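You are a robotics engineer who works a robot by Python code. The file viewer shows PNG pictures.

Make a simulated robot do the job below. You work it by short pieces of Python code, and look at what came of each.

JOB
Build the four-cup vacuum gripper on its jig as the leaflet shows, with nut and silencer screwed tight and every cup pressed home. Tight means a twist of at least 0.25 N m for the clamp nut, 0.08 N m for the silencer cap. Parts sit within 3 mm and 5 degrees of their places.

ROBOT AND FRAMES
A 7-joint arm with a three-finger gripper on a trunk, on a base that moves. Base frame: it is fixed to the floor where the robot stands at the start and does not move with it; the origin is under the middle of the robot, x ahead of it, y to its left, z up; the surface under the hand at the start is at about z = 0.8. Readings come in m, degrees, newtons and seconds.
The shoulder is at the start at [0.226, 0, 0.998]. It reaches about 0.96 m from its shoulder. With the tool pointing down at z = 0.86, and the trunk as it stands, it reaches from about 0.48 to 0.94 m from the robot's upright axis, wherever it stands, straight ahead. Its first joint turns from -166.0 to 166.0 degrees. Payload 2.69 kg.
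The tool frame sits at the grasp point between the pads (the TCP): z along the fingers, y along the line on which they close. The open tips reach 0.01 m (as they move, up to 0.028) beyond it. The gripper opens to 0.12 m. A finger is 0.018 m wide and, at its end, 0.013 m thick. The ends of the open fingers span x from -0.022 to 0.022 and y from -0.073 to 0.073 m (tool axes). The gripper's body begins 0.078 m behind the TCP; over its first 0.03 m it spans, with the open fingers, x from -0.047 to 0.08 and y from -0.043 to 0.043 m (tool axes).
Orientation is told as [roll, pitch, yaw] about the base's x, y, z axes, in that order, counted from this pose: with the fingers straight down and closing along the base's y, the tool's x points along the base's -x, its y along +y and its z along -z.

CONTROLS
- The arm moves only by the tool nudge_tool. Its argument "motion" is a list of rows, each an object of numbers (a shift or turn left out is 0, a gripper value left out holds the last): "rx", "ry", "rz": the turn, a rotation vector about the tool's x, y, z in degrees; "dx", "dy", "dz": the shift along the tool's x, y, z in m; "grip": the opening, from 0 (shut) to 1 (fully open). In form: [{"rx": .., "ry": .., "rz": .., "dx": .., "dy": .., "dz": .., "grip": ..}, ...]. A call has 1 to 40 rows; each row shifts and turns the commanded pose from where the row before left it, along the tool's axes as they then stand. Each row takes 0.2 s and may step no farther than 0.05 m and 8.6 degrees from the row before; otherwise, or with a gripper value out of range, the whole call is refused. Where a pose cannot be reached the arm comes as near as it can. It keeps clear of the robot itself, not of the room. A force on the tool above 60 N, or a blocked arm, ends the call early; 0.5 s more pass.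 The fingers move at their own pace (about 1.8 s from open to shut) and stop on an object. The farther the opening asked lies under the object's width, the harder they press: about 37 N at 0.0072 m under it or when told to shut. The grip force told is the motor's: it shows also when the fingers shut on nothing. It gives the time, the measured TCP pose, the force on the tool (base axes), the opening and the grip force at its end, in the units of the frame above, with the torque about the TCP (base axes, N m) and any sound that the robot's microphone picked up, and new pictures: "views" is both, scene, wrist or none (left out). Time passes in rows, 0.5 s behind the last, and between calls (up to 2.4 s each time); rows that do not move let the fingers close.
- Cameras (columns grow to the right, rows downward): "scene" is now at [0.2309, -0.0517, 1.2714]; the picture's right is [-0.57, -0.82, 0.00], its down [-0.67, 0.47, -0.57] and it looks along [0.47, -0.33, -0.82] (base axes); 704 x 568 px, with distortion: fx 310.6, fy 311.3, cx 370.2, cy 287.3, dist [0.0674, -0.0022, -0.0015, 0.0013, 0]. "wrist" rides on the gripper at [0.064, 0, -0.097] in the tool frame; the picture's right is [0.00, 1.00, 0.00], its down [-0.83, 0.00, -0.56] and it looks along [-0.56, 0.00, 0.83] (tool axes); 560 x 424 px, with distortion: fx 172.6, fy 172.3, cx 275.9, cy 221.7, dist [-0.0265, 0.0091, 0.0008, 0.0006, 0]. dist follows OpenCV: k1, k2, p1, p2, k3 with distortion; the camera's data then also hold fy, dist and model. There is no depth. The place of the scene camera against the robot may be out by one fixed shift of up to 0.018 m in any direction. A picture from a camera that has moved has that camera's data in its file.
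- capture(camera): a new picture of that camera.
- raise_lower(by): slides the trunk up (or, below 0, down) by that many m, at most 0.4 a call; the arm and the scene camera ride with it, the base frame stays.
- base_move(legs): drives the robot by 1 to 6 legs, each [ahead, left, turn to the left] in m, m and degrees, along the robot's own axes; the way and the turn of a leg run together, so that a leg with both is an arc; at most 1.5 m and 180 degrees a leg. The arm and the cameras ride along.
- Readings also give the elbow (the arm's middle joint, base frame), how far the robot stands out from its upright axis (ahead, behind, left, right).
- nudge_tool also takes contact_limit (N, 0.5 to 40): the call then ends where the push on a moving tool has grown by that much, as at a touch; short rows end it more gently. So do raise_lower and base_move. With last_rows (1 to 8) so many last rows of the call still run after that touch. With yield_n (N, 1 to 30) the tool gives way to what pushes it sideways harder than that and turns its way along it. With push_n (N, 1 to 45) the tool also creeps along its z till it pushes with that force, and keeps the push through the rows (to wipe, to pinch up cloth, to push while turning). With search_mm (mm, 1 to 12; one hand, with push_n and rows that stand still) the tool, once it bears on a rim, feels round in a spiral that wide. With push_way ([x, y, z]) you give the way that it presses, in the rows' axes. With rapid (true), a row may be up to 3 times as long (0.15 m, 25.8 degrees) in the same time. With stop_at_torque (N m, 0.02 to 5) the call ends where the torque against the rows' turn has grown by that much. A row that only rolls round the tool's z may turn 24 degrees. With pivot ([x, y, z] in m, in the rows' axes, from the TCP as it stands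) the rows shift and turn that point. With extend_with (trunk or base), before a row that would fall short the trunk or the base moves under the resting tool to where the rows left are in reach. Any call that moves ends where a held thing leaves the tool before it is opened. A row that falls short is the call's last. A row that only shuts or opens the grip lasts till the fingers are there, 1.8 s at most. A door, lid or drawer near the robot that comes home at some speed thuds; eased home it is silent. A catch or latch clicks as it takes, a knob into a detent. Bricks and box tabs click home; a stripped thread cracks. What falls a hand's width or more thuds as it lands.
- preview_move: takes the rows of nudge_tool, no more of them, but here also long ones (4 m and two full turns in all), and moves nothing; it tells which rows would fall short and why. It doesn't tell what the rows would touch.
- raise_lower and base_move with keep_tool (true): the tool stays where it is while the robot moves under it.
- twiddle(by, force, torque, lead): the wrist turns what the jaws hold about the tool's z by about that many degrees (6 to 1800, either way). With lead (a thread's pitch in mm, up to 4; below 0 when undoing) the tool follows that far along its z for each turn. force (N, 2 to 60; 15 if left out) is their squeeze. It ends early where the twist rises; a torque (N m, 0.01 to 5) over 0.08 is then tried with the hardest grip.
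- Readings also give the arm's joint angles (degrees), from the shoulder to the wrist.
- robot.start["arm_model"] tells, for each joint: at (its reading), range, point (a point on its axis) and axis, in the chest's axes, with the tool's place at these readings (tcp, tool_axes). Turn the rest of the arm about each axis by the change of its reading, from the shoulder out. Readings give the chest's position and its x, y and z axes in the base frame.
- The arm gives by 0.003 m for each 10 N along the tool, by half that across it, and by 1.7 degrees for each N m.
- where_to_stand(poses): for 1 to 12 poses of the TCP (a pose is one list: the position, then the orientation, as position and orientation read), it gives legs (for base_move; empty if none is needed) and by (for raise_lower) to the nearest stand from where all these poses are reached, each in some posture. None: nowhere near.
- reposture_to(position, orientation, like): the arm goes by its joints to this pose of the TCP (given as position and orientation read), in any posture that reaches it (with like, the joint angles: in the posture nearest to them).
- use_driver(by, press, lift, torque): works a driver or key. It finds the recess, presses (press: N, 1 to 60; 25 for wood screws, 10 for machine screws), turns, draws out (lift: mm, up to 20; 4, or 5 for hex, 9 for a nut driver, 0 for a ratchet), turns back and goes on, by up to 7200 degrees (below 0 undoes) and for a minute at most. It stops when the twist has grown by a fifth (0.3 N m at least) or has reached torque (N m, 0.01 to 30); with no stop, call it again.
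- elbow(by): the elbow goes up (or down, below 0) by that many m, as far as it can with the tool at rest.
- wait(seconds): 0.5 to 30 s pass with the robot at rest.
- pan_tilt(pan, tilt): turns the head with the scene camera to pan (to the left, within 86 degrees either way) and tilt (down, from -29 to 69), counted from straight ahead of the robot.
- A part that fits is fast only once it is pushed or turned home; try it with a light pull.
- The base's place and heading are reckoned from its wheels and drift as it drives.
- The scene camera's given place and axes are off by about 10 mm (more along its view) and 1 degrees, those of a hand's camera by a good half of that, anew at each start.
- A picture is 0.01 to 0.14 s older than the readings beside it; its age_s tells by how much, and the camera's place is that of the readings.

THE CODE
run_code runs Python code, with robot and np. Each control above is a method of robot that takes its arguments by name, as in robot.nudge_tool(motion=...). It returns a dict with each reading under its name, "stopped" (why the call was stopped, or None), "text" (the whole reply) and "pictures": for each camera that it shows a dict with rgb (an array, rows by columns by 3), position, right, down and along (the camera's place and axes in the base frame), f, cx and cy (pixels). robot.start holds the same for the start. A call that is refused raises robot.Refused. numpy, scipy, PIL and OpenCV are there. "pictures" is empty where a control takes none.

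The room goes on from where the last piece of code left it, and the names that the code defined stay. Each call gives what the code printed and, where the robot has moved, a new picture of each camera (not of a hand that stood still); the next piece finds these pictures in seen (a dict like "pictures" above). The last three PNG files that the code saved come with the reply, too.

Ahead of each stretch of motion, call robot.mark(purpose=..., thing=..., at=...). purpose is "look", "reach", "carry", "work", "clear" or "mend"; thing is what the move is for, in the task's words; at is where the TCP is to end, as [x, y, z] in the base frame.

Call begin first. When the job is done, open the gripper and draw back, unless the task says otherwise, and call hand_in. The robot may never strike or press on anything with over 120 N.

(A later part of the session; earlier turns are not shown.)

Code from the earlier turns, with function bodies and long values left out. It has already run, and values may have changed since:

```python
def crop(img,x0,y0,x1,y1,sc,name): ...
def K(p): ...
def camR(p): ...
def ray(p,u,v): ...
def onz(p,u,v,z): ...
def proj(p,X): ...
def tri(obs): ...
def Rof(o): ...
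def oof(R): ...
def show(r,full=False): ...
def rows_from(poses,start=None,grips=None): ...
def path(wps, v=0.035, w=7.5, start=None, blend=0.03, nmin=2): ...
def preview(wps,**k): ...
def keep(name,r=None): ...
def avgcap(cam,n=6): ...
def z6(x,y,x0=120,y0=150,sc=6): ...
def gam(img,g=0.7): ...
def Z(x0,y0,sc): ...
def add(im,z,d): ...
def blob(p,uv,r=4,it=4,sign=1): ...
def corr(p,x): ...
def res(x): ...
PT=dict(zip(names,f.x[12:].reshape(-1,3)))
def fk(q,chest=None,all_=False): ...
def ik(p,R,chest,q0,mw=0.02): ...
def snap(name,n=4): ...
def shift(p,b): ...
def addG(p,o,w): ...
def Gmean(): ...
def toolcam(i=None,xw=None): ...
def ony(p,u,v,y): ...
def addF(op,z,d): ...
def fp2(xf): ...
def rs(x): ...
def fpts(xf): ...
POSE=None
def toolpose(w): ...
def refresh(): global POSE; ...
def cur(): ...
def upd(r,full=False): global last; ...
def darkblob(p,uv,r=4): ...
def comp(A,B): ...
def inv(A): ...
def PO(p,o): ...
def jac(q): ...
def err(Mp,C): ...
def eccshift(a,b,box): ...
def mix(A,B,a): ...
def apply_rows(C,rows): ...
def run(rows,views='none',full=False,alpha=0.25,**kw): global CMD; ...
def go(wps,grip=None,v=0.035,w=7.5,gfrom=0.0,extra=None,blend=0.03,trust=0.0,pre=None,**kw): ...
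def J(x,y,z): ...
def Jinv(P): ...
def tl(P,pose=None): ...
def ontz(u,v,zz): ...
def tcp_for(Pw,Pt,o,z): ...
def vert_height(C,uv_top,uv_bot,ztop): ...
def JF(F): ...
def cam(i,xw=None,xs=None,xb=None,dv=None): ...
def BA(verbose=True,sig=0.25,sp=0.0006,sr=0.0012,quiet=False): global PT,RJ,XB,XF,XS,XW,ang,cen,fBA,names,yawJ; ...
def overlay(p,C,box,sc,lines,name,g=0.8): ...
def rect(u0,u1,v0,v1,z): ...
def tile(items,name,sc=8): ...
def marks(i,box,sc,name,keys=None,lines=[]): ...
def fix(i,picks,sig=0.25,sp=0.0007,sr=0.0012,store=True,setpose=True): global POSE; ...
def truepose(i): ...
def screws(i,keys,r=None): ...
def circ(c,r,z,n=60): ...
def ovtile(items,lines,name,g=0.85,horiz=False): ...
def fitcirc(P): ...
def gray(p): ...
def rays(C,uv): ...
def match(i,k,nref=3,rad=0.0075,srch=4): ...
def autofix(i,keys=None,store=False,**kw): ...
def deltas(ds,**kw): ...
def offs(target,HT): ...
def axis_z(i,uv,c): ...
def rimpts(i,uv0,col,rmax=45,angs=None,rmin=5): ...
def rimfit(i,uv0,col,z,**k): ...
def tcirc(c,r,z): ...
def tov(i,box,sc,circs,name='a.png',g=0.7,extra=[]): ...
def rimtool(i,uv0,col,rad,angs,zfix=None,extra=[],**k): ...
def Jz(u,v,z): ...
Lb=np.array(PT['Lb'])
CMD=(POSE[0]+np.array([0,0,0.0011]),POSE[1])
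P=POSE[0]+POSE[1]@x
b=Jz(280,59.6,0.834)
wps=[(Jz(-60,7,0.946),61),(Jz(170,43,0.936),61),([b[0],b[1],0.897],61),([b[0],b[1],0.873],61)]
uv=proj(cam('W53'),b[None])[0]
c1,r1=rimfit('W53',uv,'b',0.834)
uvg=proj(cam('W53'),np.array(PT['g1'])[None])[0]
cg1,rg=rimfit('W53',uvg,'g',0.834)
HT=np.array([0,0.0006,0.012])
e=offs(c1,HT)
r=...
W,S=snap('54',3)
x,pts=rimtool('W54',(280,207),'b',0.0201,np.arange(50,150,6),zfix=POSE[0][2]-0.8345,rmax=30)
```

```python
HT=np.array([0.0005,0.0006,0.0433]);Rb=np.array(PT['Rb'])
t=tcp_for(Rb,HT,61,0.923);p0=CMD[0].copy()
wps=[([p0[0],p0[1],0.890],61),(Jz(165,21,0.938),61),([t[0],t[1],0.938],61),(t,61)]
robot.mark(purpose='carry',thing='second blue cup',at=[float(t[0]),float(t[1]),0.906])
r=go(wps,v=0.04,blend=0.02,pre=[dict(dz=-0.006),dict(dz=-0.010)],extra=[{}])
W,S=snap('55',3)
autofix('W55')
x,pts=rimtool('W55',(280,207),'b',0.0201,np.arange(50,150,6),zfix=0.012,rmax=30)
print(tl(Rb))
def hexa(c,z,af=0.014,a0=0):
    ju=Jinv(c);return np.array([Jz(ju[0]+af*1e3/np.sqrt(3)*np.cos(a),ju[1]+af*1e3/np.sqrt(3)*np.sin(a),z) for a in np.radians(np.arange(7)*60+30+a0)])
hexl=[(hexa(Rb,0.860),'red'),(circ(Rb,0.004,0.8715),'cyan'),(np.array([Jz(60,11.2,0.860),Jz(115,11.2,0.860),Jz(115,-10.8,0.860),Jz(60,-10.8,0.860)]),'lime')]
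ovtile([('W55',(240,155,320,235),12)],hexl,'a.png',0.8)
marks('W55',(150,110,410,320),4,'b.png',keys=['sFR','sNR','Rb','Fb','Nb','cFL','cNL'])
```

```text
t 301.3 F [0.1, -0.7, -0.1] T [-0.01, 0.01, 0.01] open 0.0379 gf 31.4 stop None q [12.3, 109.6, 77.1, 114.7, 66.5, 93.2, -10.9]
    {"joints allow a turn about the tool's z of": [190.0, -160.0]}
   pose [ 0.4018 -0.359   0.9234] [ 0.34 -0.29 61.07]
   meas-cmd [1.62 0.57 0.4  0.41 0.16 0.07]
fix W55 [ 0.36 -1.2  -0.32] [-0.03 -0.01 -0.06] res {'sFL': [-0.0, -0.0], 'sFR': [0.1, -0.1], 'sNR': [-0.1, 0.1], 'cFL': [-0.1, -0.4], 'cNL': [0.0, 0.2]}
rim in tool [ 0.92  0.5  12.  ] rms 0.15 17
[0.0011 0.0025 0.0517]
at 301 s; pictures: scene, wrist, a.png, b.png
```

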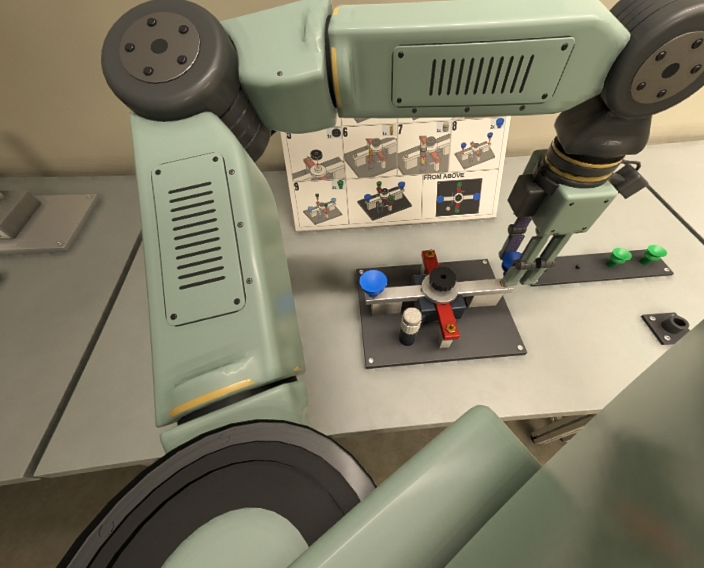

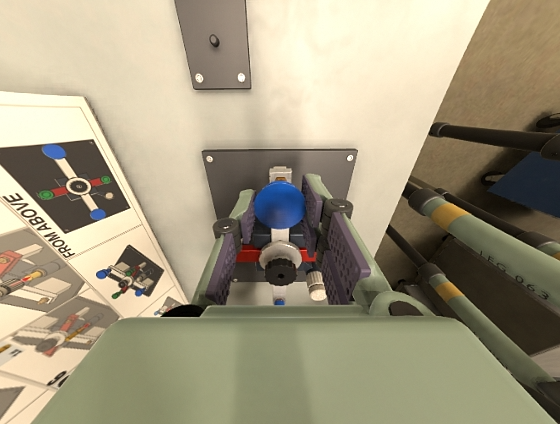

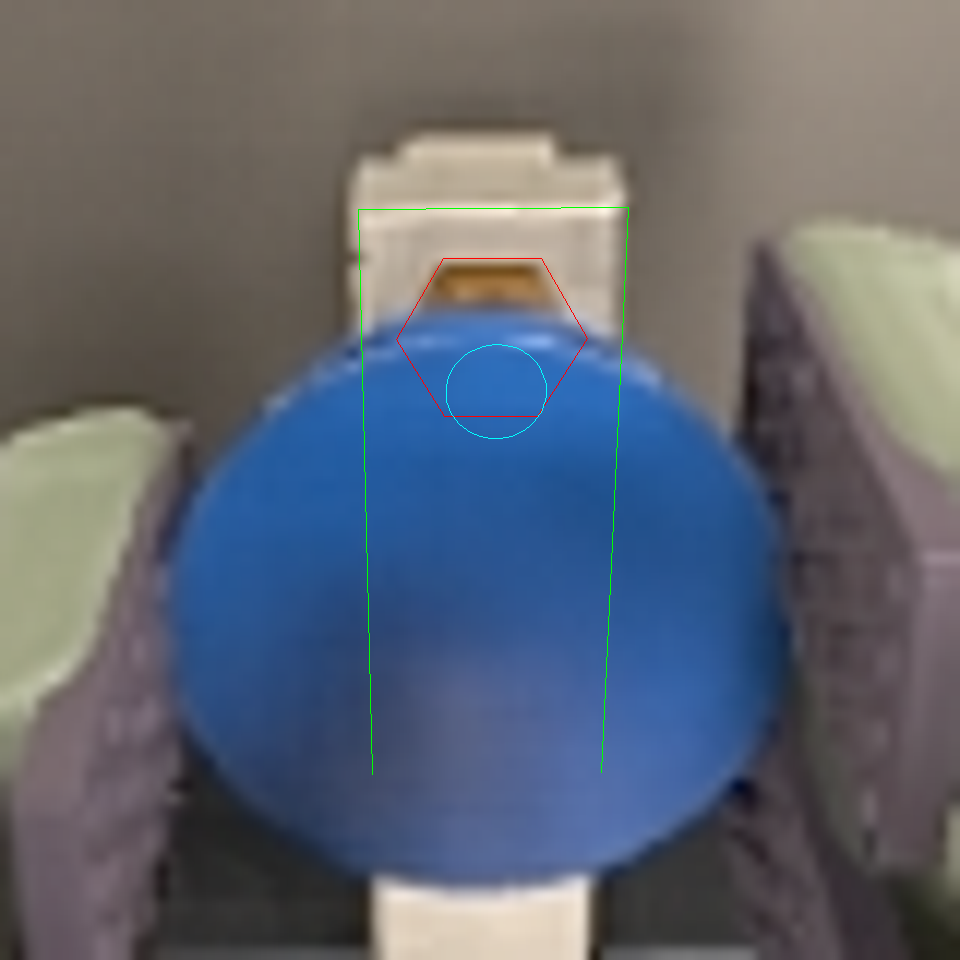

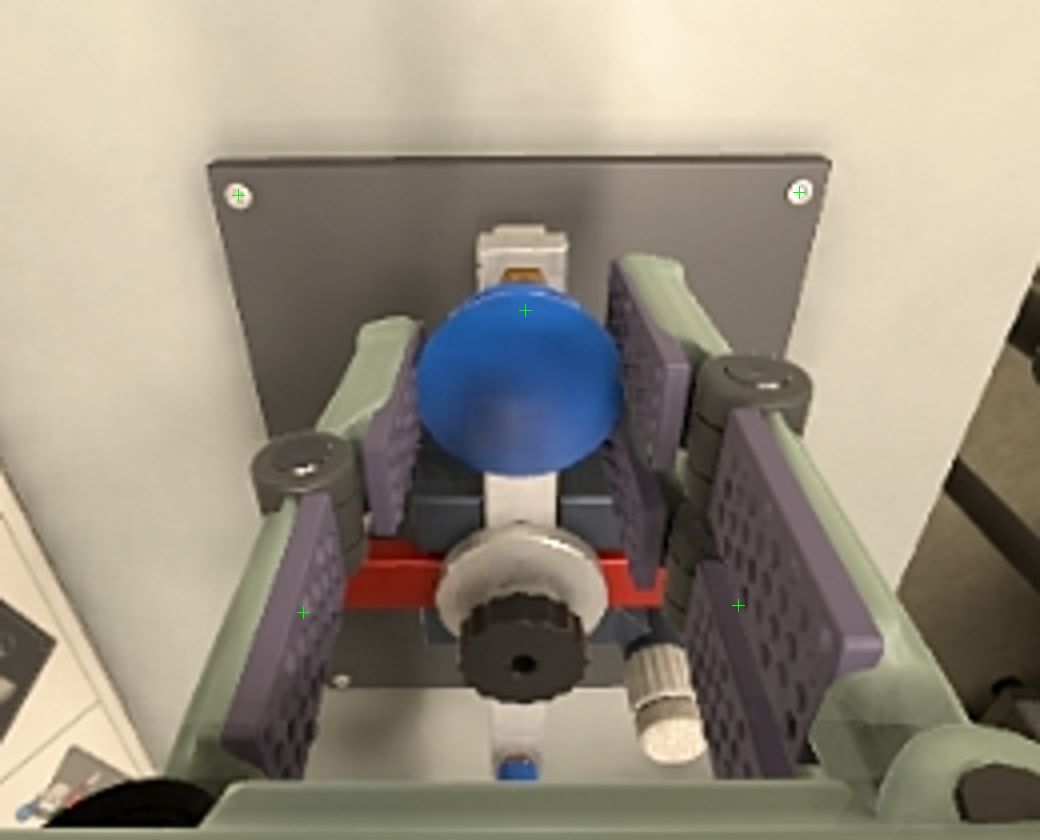

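```python
HT=np.array([0.0010,0.0008,0.0433])
e=offs(Rb,HT);print(e)
r=deltas([e+[0,0,-0.003]]+[[0,0,-0.0025]]*6,contact_limit=5)
W,S=snap('56',3)
autofix('W56');print(tl(Rb))
x,pts=rimtool('W56',(280,207),'b',0.0201,np.arange(50,150,6),zfix=0.012,rmax=30)
ovtile([('W56',(240,155,320,235),12)],hexl,'a.png',0.8)
```

```text
[-0.0015  0.0008  0.    ]
t 303.5 F [0.7, 0.7, -1.2] T [-0.07, -0.11, 0.04] open 0.0374 gf 30.3 stop stopped in row 7: the force on the tool changed by as much as was asked; the commanded pose now lies on the row's line, as far along as the tool got q [12.4, 108.7, 78.7, 116.1, 68.1, 91.7, -11.7]
    {"joints allow a turn about the tool's z of": [190.0, -160.0], 'heard': 'snap', 'stopped in row 7': "the force on the tool changed by as much as was asked; the commanded pose now lies on the row's line, as far along as the tool got"}
   pose [ 0.4003 -0.3595  0.9068] [ 0.11 -0.32 60.94]
fix W56 [ 0.23 -0.28 -0.04] [-0.02 -0.    0.03] res {'sFL': [0.1, -0.0], 'sFR': [0.2, -0.0], 'sNR': [-0.0, -0.0], 'cFL': [-0.1, -0.3], 'cNL': [-0.1, 0.3]}
[0.0007 0.0009 0.0354]
rim in tool [ 0.58  0.67 12.  ] rms 0.1 17
at 304 s; pictures: scene, wrist, a.png
```

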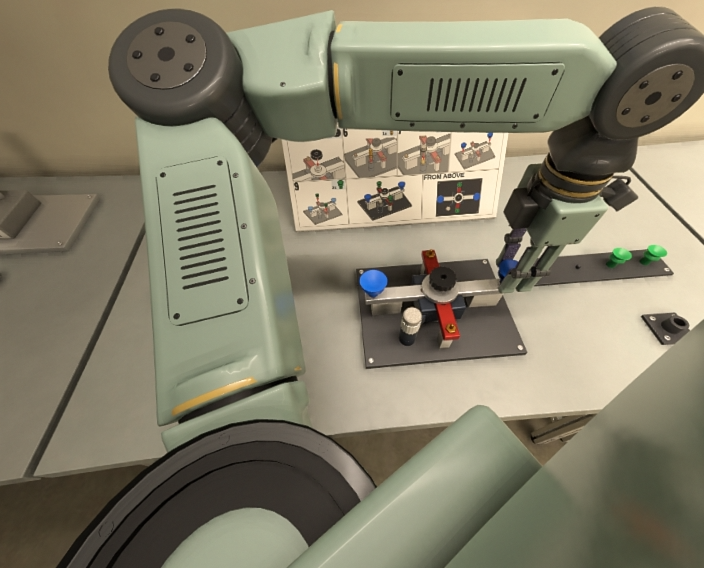

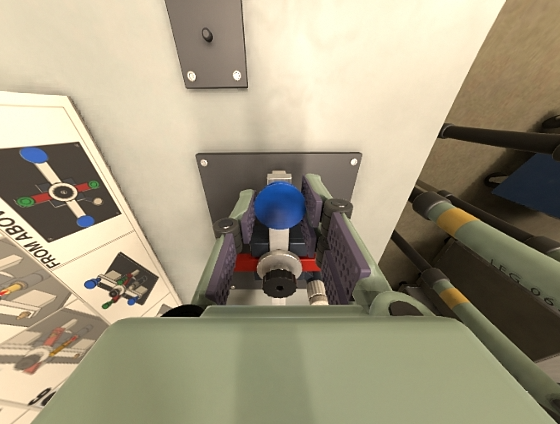

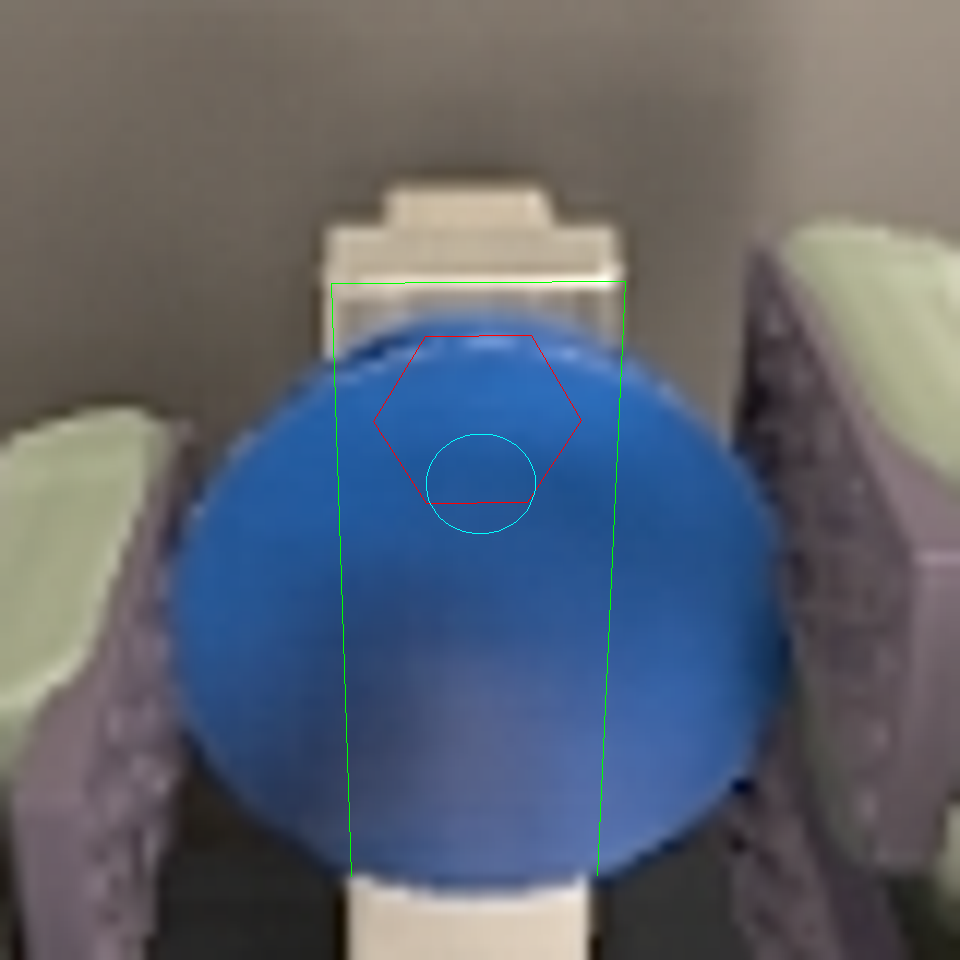

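```python
def presspull(P,name,N=18):
    global CMD
    robot.mark(purpose='work',thing=name,at=[float(P[0]),float(P[1]),float(POSE[0][2])])
    r=run([{}]*5,push_n=N)
    F=r['ft_force'][2];z0=r['position'][2]
    if F<8: print('no firm seat');return
    d=(F+3.8)/3e3
    r=run([dict(dz=-d*0.6),dict(dz=-d*0.4),{},{}])
    print('press',F,'z',z0,'-> pull',r['mean force'],'z',r['position'][2])
    CMD=(POSE[0]+np.array([0,0,-r['mean force'][2]/3e3]),POSE[1])
presspull(Rb,'second blue cup')
W,S=snap('57',3)
x,pts=rimtool('W57',(280,207),'b',0.0201,np.arange(50,150,6),zfix=0.012,rmax=30)
```

```text
t 304.7 F [1.9, 0.9, 17.2] T [-0.05, -0.02, 0.08] open 0.0374 gf 30.3 stop None q [12.3, 108.5, 78.8, 116.2, 68.3, 91.4, -11.7]
    {'mean force': [1.46, 0.92, 14.48], "joints allow a turn about the tool's z of": [190.0, -160.0]}
   pose [ 0.3985 -0.3597  0.9056] [ 0.09 -0.03 61.14]
t 305.6 F [-0.1, 0.1, 2.0] T [-0.01, 0.05, 0.05] open 0.0374 gf 30.3 stop None q [12.2, 108.6, 78.7, 116.4, 68.3, 91.3, -11.8]
    {'mean force': [0.28, 0.43, 2.28], "joints allow a turn about the tool's z of": [190.0, -160.0]}
   pose [ 0.3984 -0.3597  0.9057] [ 0.08  0.02 61.16]
   meas-cmd [-0.05  0.03 -6.96 -0.05  0.01  0.02]
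press 17.2 z 0.9063 -> pull [0.28, 0.43, 2.28] z 0.9063
rim in tool [-0.58  0.56 12.  ] rms 0.22 17
at 306 s; pictures: scene, wrist
```

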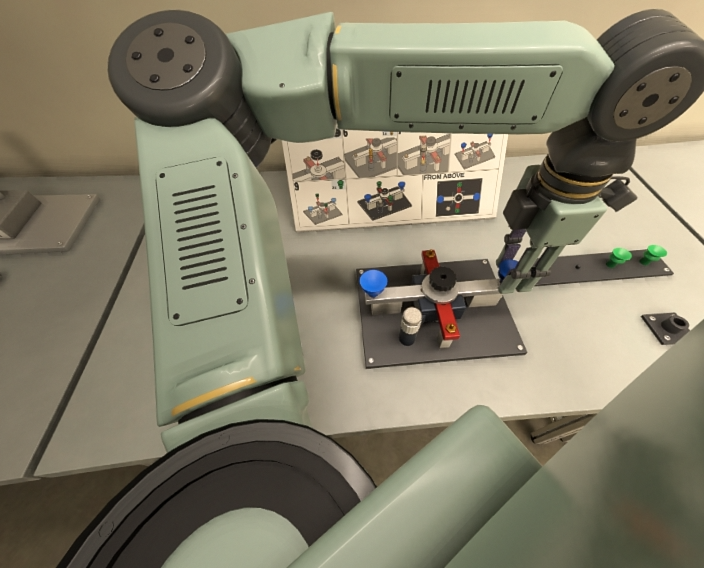

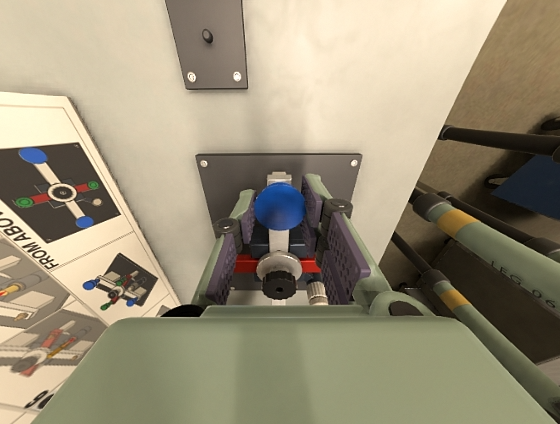

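```python
r=run([dict(dz=-0.0027),{},{}])
print(r['position'],r['mean force'])
CMD=(POSE[0]+np.array([0,0,-r['mean force'][2]/2.2e3]),POSE[1])
g=Jz(339.5,59.5,0.834);g2=Jz(399.5,59.6,0.834)
wpsg=[([Rb[0],Rb[1],0.945],61),(Jz(150,12,0.945),61),(Jz(290,47,0.91),61),([g[0],g[1],0.895],61),([g[0],g[1],0.873],61)]
preview(wpsg+[([g[0],g[1],0.846],61),([g[0],g[1],0.90],61),([g2[0],g2[1],0.90],61),([g2[0],g2[1],0.846],61)],v=0.045,blend=0.02,start=CMD)
```

```text
t 306.3 F [-0.5, 0.9, -5.4] T [-0.03, 0.01, 0.06] open 0.0374 gf 30.2 stop None q [12.2, 108.7, 78.7, 116.4, 68.2, 91.4, -11.8]
    {'mean force': [0.17, -0.11, -4.86], "joints allow a turn about the tool's z of": [190.0, -160.0]}
   pose [ 0.3986 -0.3596  0.9059] [ 0.12  0.   61.16]
   meas-cmd [ 0.14  0.06 -1.72  0.04  0.03  0.  ]
[0.3997, -0.3588, 0.9065] [0.17, -0.11, -4.86]
every row is in reach
at 306 s; pictures: scene, wrist
```

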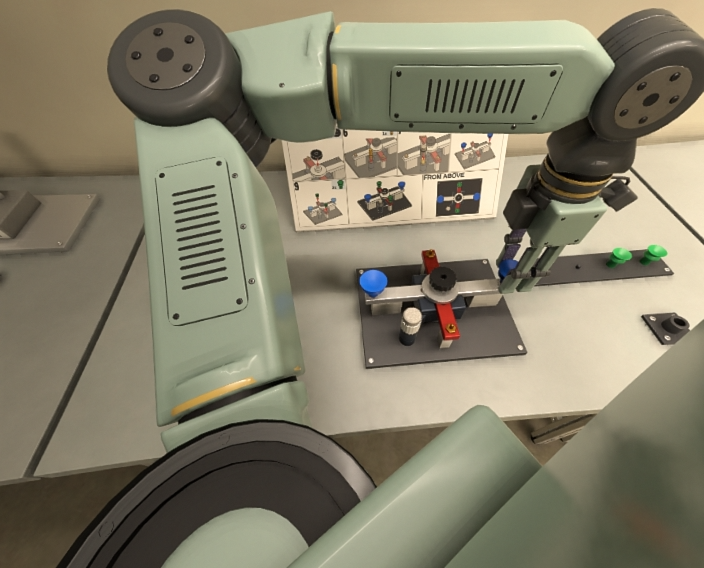

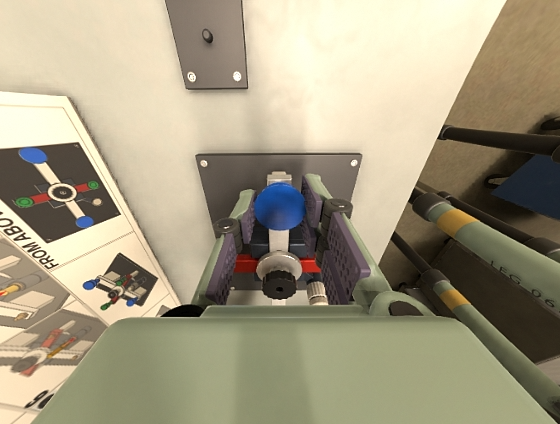

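```python
p0=CMD[0].copy()
robot.mark(purpose='clear',thing='second blue cup',at=[float(p0[0]),float(p0[1]),0.925])
r=run([dict(grip=0.43)])
wpsg=[([p0[0],p0[1],0.943],61),(Jz(150,12,0.943),61),([g[0],g[1],0.897],61),([g[0],g[1],0.873],61)]
robot.mark(purpose='reach',thing='first green cup',at=[float(g[0]),float(g[1]),0.847])
r=go(wpsg,v=0.04,blend=0.02,grip=0.35,gfrom=0.4,extra=[{}])
W,S=snap('58',3)
uv=proj(cam('W58'),g[None])[0];print(uv)
c1,r1=rimfit('W58',uv,'g',0.834,rmax=30);print(tl(c1))
uvg=proj(cam('W58'),g2[None])[0]
cg2,rg=rimfit('W58',uvg,'g',0.834)
ovtile([('W58',(200,80,360,240),6)],[(circ(c1,r1,0.834),'red'),(circ(cg2,rg,0.834),'red')],'a.png',0.8)
crop(gam(S['rgb'],0.8),345,235,545,375,6,'c.png')
```

```text
t 307.5 F [0.2, -0.3, -0.2] T [0.0, 0.01, 0.01] open 0.0513 gf 0.1 stop None q [12.3, 108.7, 78.7, 116.3, 68.2, 91.4, -11.8]
    {'mean force': [-0.18, 0.05, 0.07], "joints allow a turn about the tool's z of": [190.0, -160.0]}
   pose [ 0.3985 -0.3597  0.9059] [ 0.1  -0.04 61.16]
   meas-cmd [-0.04 -0.06 -2.17  0.03 -0.03  0.  ]
t 310.0 F [-0.4, -0.9, -0.2] T [-0.01, -0.06, -0.05] open 0.0426 gf 0.0 stop None q [52.6, 104.0, 93.7, 64.6, 75.5, 92.8, 2.2]
    {"joints allow a turn about the tool's z of": [170.0, -180.0]}
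   pose [ 0.3356 -0.5947  0.8726] [ 0.29 -0.08 60.67]
   meas-cmd [-1.52 -0.11 -0.43  0.21  0.21 -0.33]
[276.8283 194.7938]
centre [ 0.3352 -0.5958] [341.5  58.4 834. ] r 14.11 rms 0.18 30 36
[ 0.0012 -0.0004  0.0386]
centre [ 0.3063 -0.6481] [401.2  58.4 834. ] r 13.86 rms 0.04 36 36
at 310 s; pictures: scene, wrist, a.png, c.png
```

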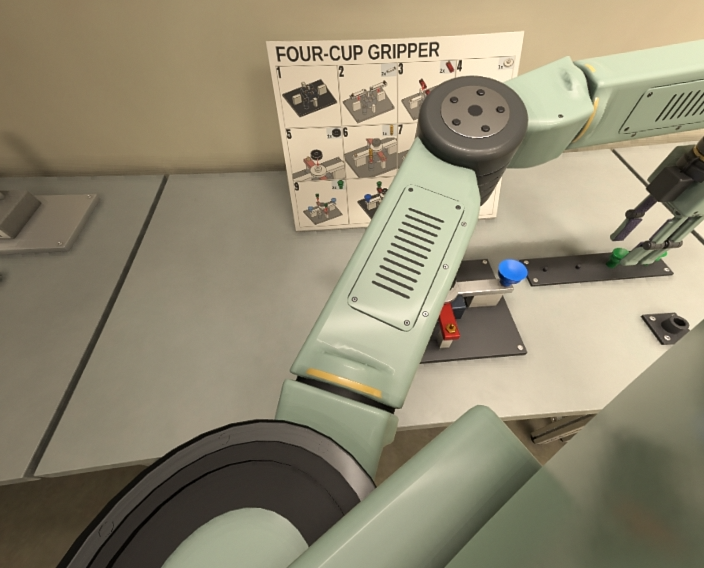

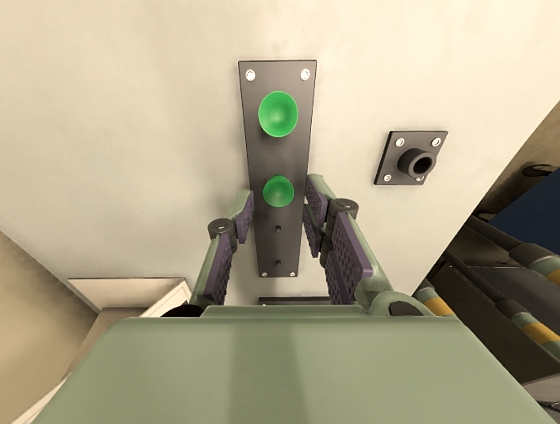

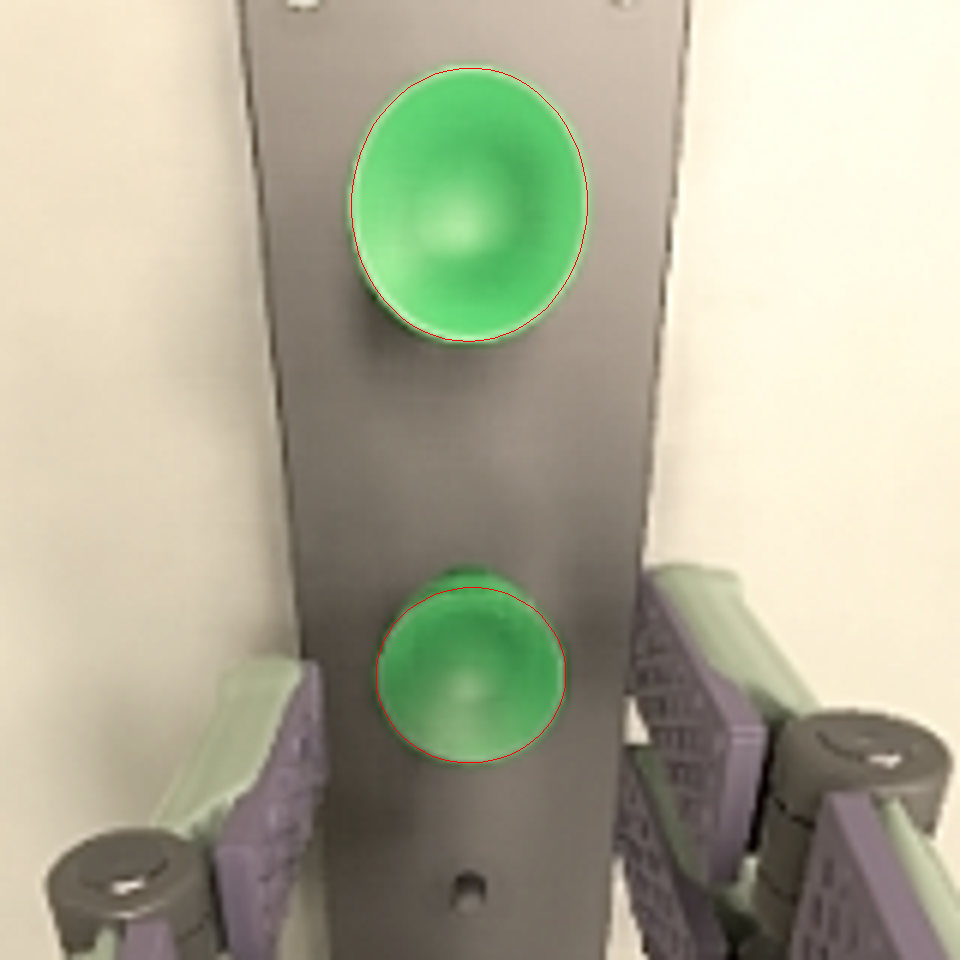

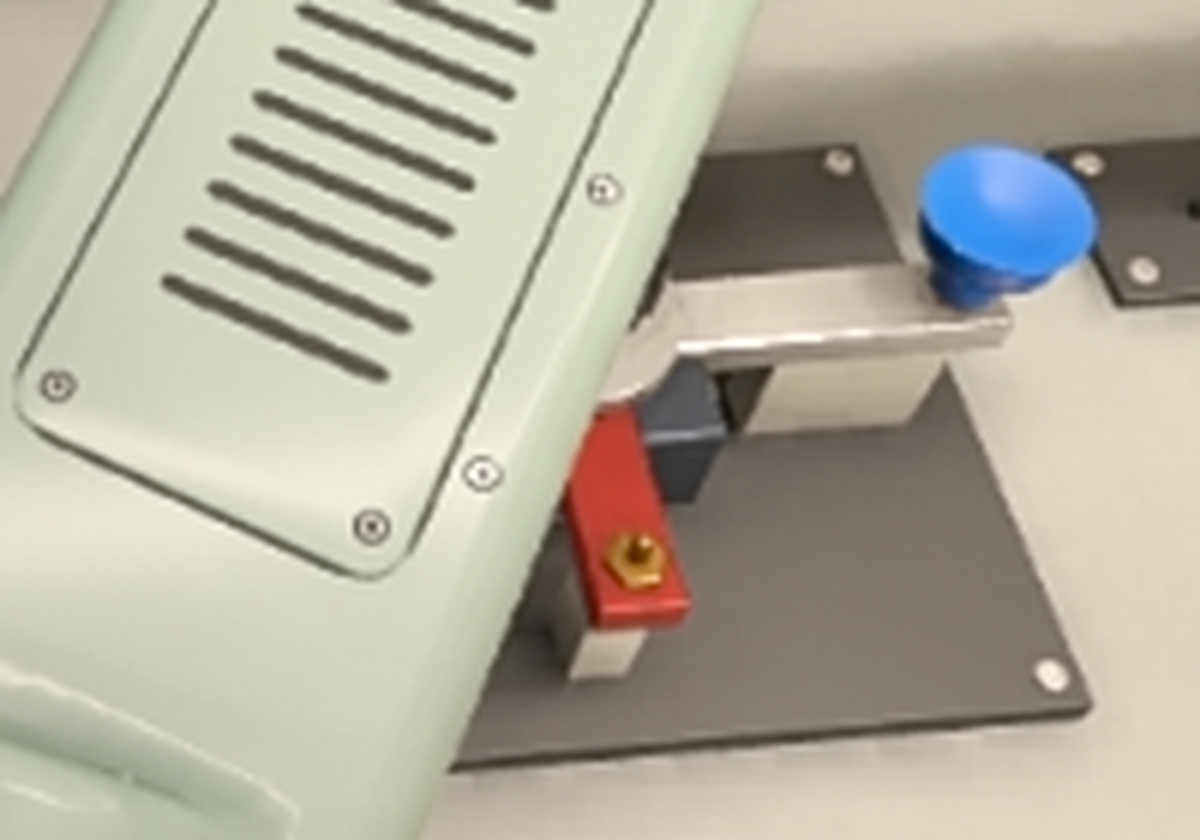

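```python
HT=np.array([0.0002,0.0006,0.012])
e=offs(c1,HT);print(e)
r=deltas([e+[0,0,-0.005],[0,0,-0.007],[0,0,-0.007],[0,0,-0.007]],contact_limit=5)
if not r['stopped']:
    r=run([dict(grip=0.135),{}])
W,S=snap('59',3)
x,pts=rimtool('W59',(280,207),'g',0.0139,np.arange(50,150,6),zfix=POSE[0][2]-0.8345,rmax=24)
tov('W59',(250,170,310,230),16,[(x,0.0139,x[2],'red'),(x,0.012,x[2]+0.014,'yellow'),(x,0.007,x[2]+0.031,'white')])
```

```text
[ 0.0003 -0.0013  0.    ]
t 311.5 F [0.4, -0.1, -0.3] T [0.01, 0.03, -0.02] open 0.0426 gf 0.0 stop None q [52.3, 102.1, 94.9, 65.7, 76.8, 90.7, 1.8]
    {"joints allow a turn about the tool's z of": [170.0, -180.0]}
   pose [ 0.3369 -0.5948  0.8461] [ 0.14 -0.11 60.66]
   meas-cmd [-0.08  1.1  -0.79  0.11  0.02 -0.26]
t 312.7 F [-0.5, 0.6, -0.2] T [-0.01, 0.02, 0.02] open 0.0259 gf 31.0 stop None q [52.3, 102.2, 94.9, 65.7, 76.8, 90.7, 1.8]
    {'mean force': [0.25, 0.28, -0.17], "joints allow a turn about the tool's z of": [170.0, -180.0]}
   pose [ 0.3374 -0.5943  0.8476] [ 0.17 -0.17 60.71]
   meas-cmd [ 0.41  1.36  0.87  0.15  0.   -0.14]
rim in tool [-0.05  0.41 13.07] rms 0.07 17
at 313 s; pictures: scene, wrist, a.png
```

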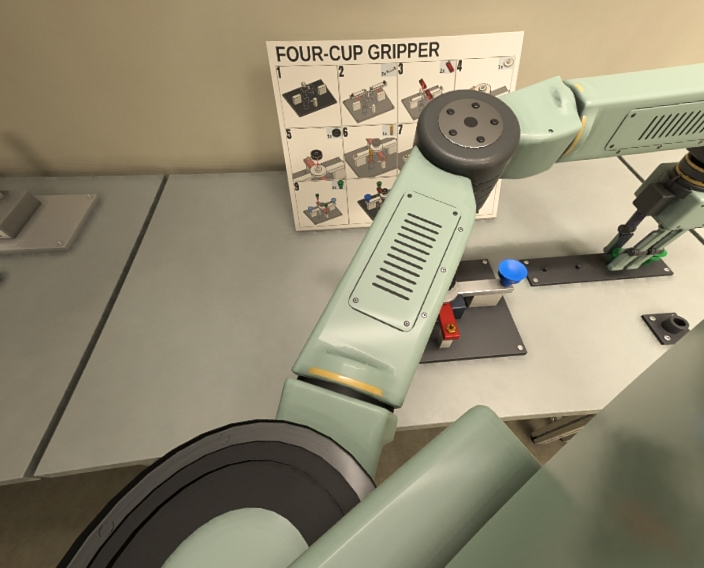

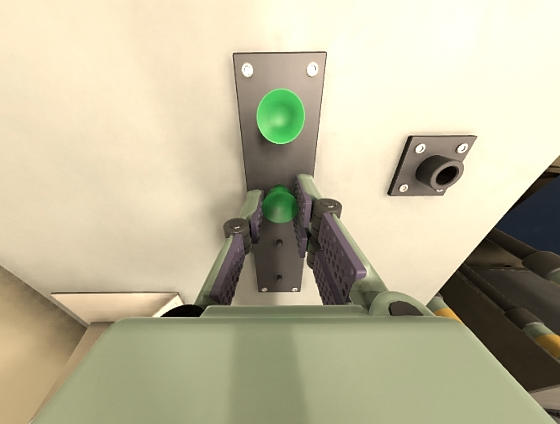

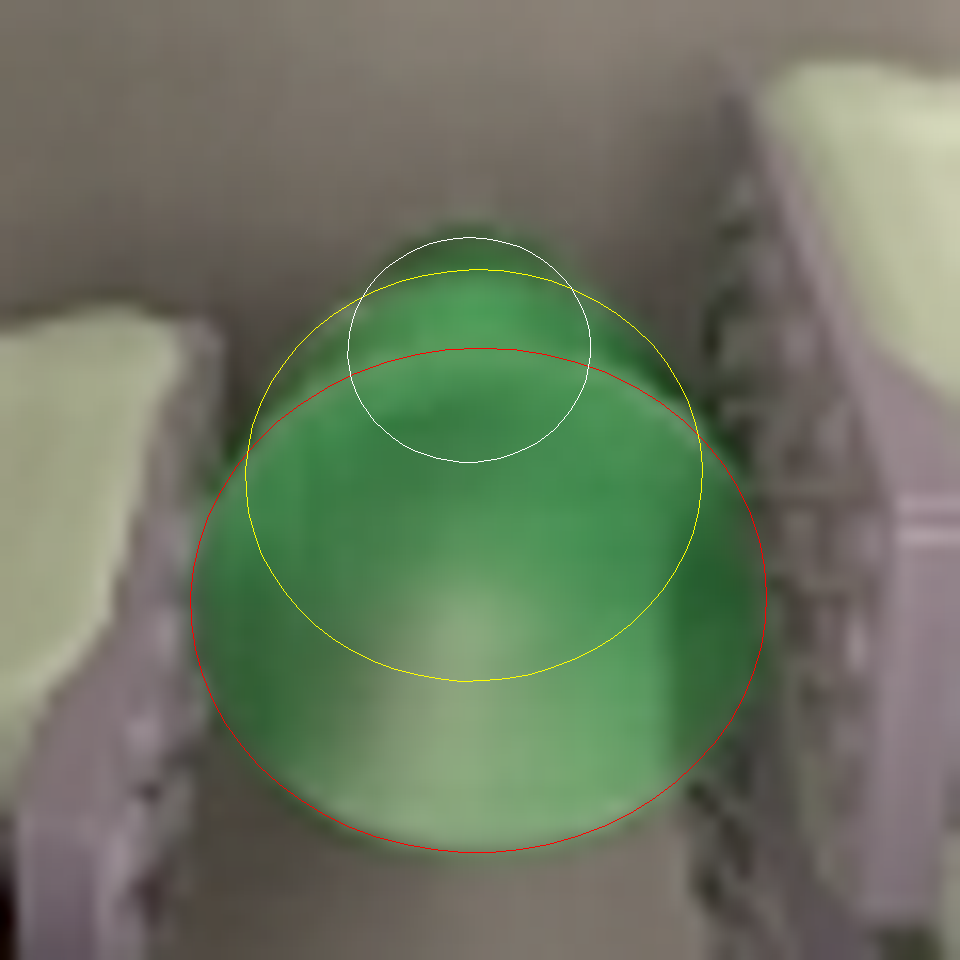

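```python
HT=np.array([0.0002,0.0004,0.044]);Nb=np.array(PT['Nb'])
t=tcp_for(Nb,HT,61,0.9235);p0=CMD[0].copy()
wps=[([p0[0],p0[1],0.890],61),(Jz(165,-12,0.953),61),(Jz(50,-55,0.953),61),([t[0],t[1],0.940],61),(t,61)]
preview(wps,v=0.04,blend=0.02,start=CMD)
robot.mark(purpose='carry',thing='first green cup',at=[float(t[0]),float(t[1]),0.907])
r=go(wps,v=0.04,blend=0.02,pre=[dict(dz=-0.006),dict(dz=-0.010)],extra=[{}])
W,S=snap('60',3)
autofix('W60',keys=['sFL','sFR','sNL','sNR','cFL','cNL','Fb','Nb'][:7])
x,pts=rimtool('W60',(280,207),'g',0.0139,np.arange(50,150,6),zfix=0.013,rmax=24)
print(tl(Nb))
hexl=[(hexa(Nb,0.860,a0=30),'red'),(circ(Nb,0.0025,0.8715),'cyan'),(np.array([Jz(11,-40,0.860),Jz(11,-81.6,0.860),Jz(-11,-81.6,0.860),Jz(-11,-40,0.860)]),'lime')]
ovtile([('W60',(245,160,315,230),14)],hexl,'a.png',0.8)
marks('W60',(130,40,390,260),4,'b.png',keys=['sFR','sNR','sNL','sFL','Fb','Nb','cFL','cNL'])
```

```text
every row is in reach
t 316.3 F [0.1, 0.0, -0.2] T [-0.04, 0.0, -0.01] open 0.0259 gf 31.0 stop None q [-4.5, 107.5, 65.1, 135.9, 59.9, 93.7, -16.9]
    {"joints allow a turn about the tool's z of": [200.0, -160.0]}
   pose [ 0.3865 -0.2344  0.9235] [ 0.2  -0.04 60.73]
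   meas-cmd [-1.6   0.29  0.02  0.13  0.16 -0.27]
fix W60 [ 2.2  -0.25  0.26] [-0.02 -0.04 -0.05] res {'sFL': [0.1, -0.0], 'sFR': [-0.1, -0.1], 'sNL': [-0.0, 0.0], 'sNR': [-0.0, 0.2]}
rim in tool [ 7.87  7.14 13.  ] rms 1.77 17
[0.0006 0.0009 0.0541]
at 316 s; pictures: scene, wrist, a.png, b.png
```

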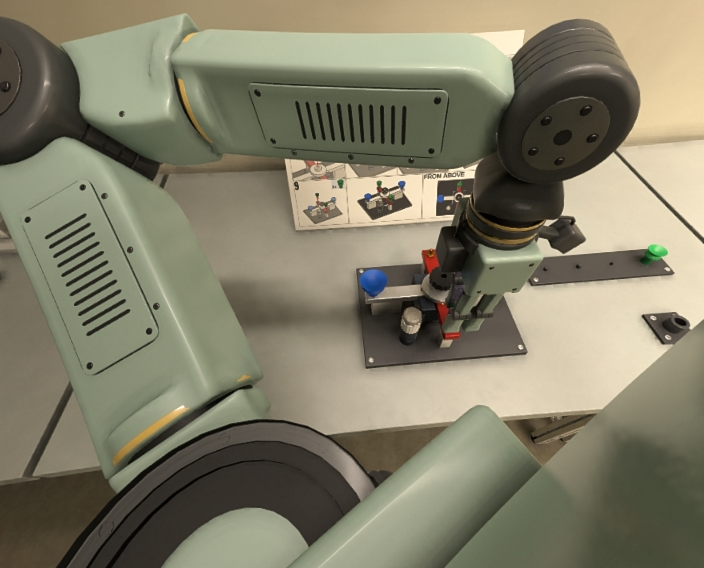

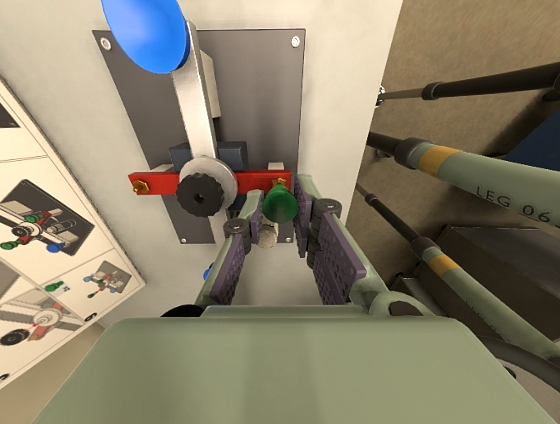

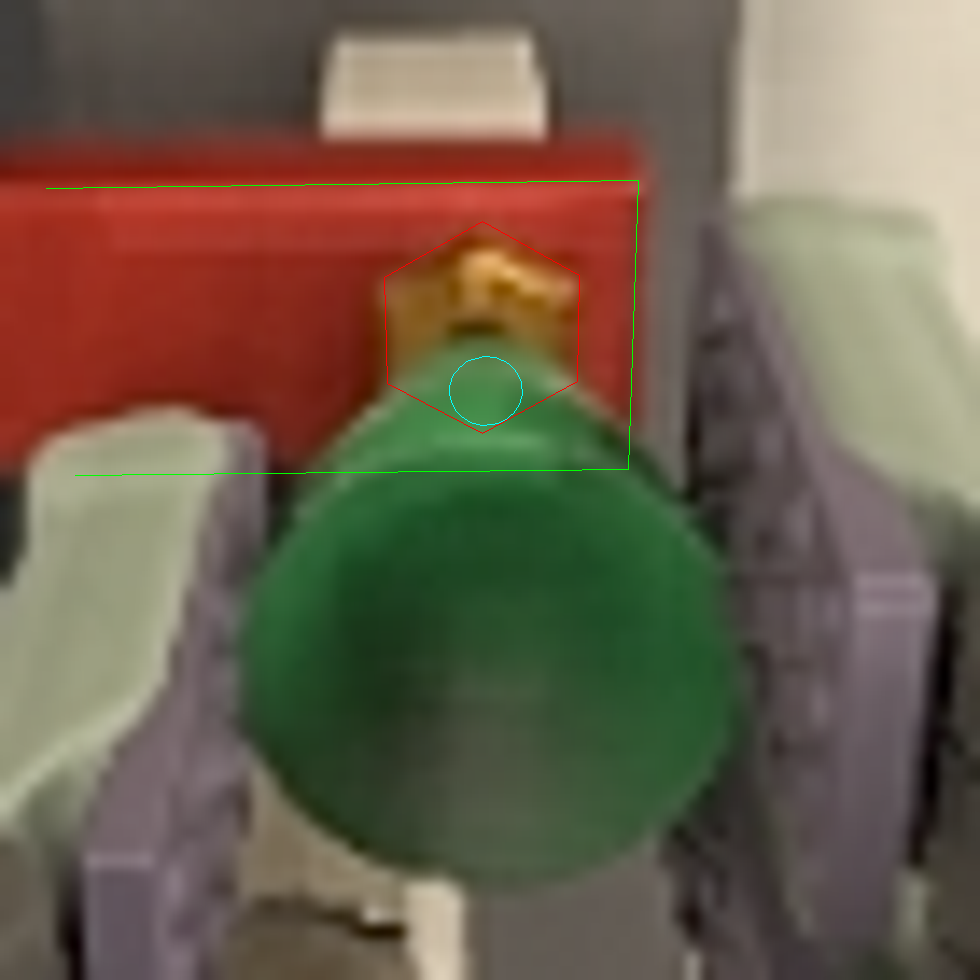

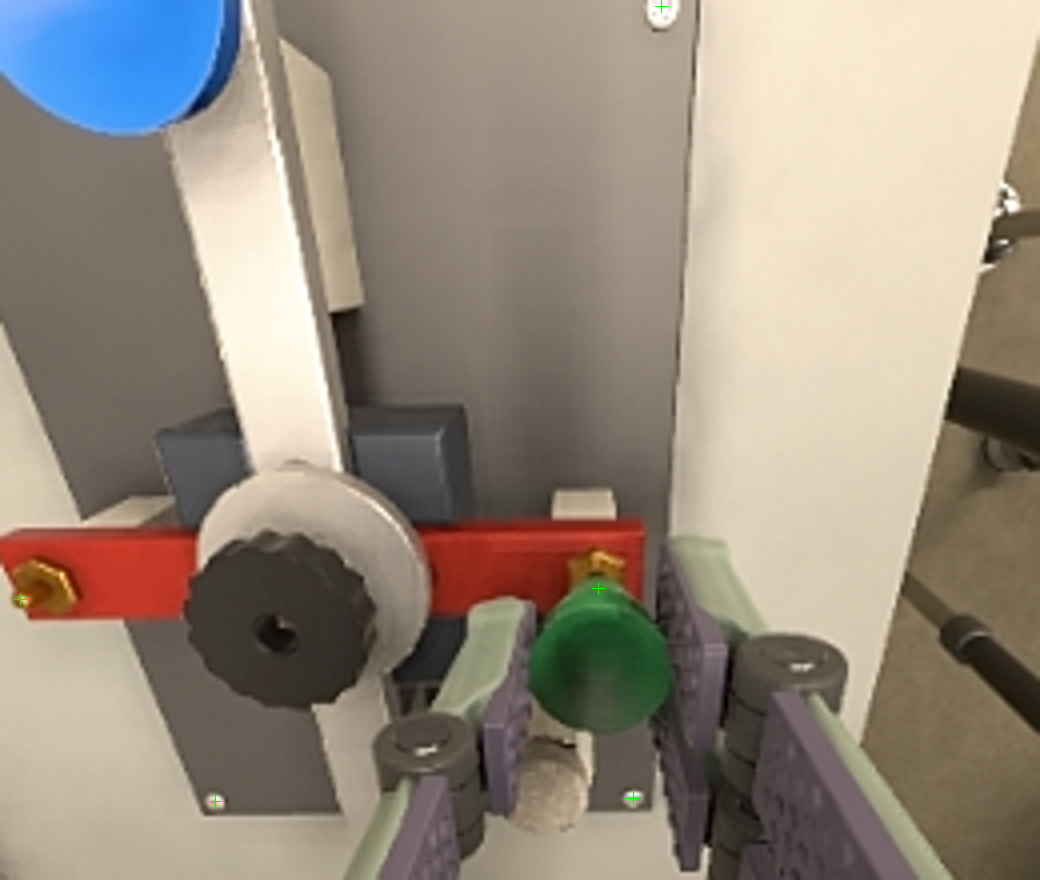

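```python
HT=np.array([0.0004,0.0004,0.054])
e=offs(Nb,HT);print(e)
r=deltas([e+[0,0,-0.003]]+[[0,0,-0.0025]]*7,contact_limit=5)
W,S=snap('61',3)
autofix('W61',keys=['sFL','sFR','sNL','sNR','Fb']);print(tl(Nb))
ovtile([('W61',(245,160,315,230),14)],hexl,'a.png',0.7)
```

```text
[-0.0005  0.0001  0.    ]
t 318.6 F [-0.2, -0.4, 0.4] T [-0.06, -0.07, 0.0] open 0.0259 gf 31.1 stop stopped in row 8: the force on the tool changed by as much as was asked; the commanded pose now lies on the row's line, as far along as the tool got q [-4.5, 106.8, 67.4, 137.3, 62.1, 92.2, -17.3]
    {"joints allow a turn about the tool's z of": [200.0, -160.0], 'heard': 'snap', 'stopped in row 8': "the force on the tool changed by as much as was asked; the commanded pose now lies on the row's line, as far along as the tool got"}
   pose [ 0.388  -0.2344  0.9085] [ 0.14 -0.08 60.72]
fix W61 [ 0.82 -0.01 -0.75] [-0.11 -0.01 -0.02] res {'sFL': [-0.1, -0.2], 'sFR': [-0.0, -0.3], 'sNL': [-0.0, -0.1], 'sNR': [-0.2, 0.1], 'Fb': [0.3, 3.7]}
[0.0007 0.001  0.038 ]
at 319 s; pictures: scene, wrist, a.png
```

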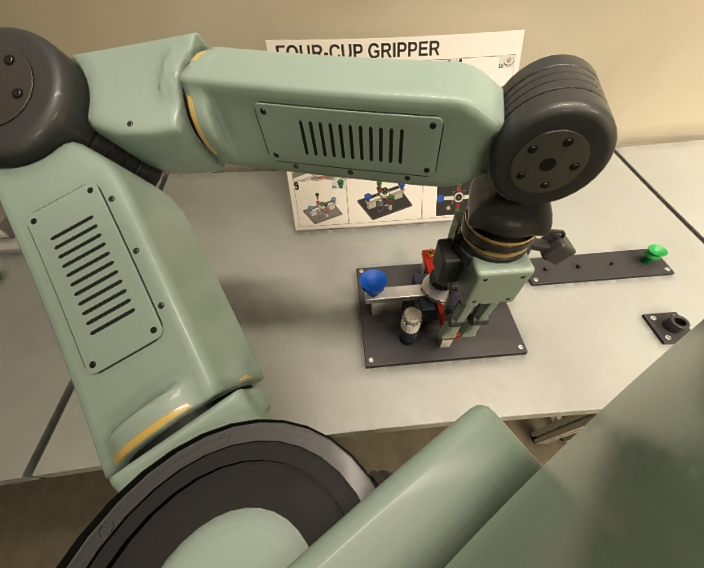

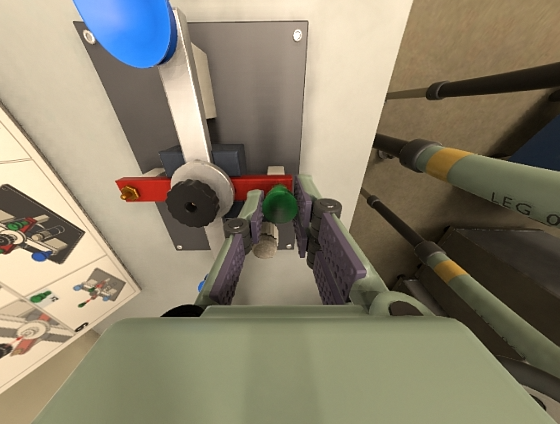

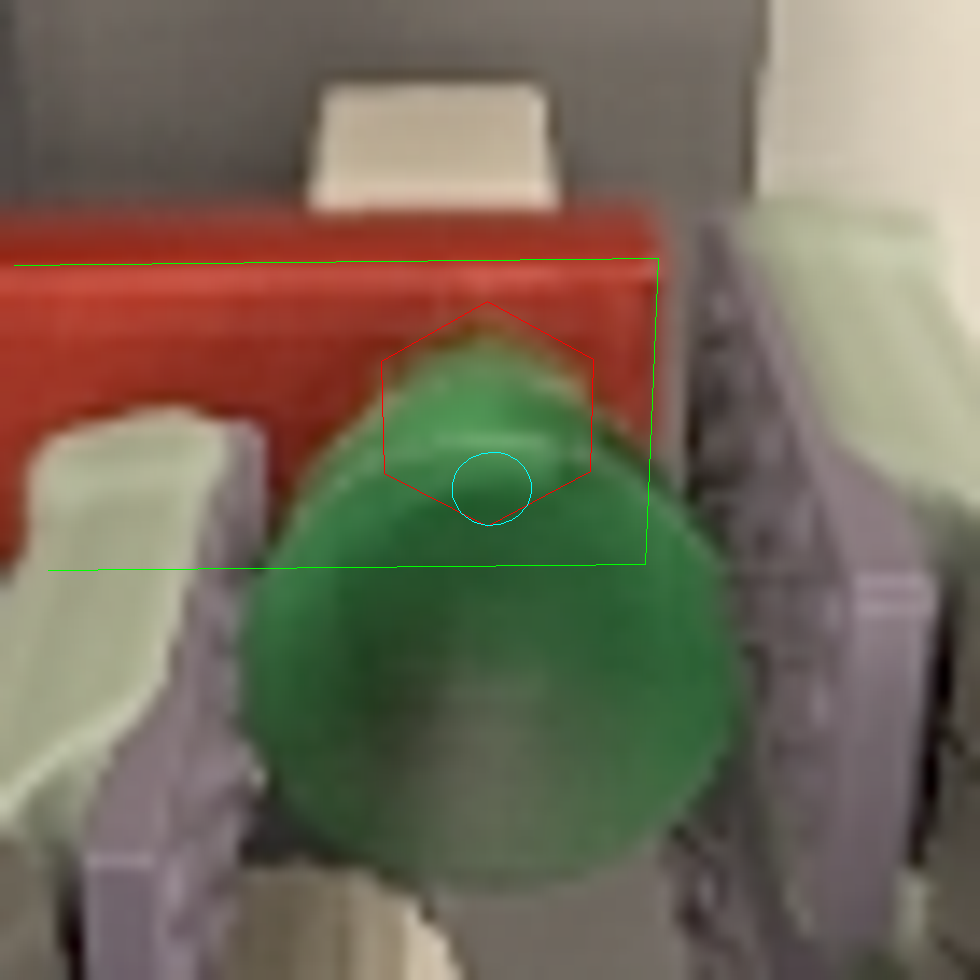

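```python
def presspull(P,name,N=15,k=2.7):
    global CMD
    robot.mark(purpose='work',thing=name,at=[float(P[0]),float(P[1]),float(POSE[0][2])])
    r=run([{}]*5,push_n=N)
    F=r['ft_force'][2];z0=r['position'][2]
    if F<8: print('no firm seat');return
    d=(F+4)/k/1e3
    r=run([dict(dz=-d*0.6),dict(dz=-d*0.4),{},{}])
    print('press',F,'z',z0,'-> pull',r['mean force'],'z',r['position'][2])
    CMD=(POSE[0]+np.array([0,0,-r['mean force'][2]/k/1e3]),POSE[1])
presspull(Nb,'first green cup')
W,S=snap('62',3)
ovtile([('W62',(245,160,315,230),14)],hexl,'a.png',0.7)
```

```text
t 319.8 F [-0.8, -1.3, 13.4] T [0.01, 0.03, 0.02] open 0.0255 gf 30.5 stop None q [-4.7, 106.6, 67.5, 137.5, 62.5, 91.8, -17.4]
    {'mean force': [0.04, 0.18, 12.41], "joints allow a turn about the tool's z of": [200.0, -160.0]}
   pose [ 0.3876 -0.2345  0.9067] [-0.14  0.34 60.9 ]
t 320.6 F [0.5, -0.1, -3.0] T [-0.04, 0.06, 0.06] open 0.0255 gf 30.5 stop None q [-4.6, 106.8, 67.5, 137.4, 62.3, 91.9, -17.4]
    {'mean force': [-0.32, 0.11, -2.86], "joints allow a turn about the tool's z of": [200.0, -160.0]}
   pose [ 0.3872 -0.235   0.9071] [ 0.02  0.12 60.76]
   meas-cmd [-0.43 -0.55 -6.    0.27  0.03 -0.13]
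press 13.4 z 0.9067 -> pull [-0.32, 0.11, -2.86] z 0.9067
at 321 s; pictures: scene, wrist, a.png
```

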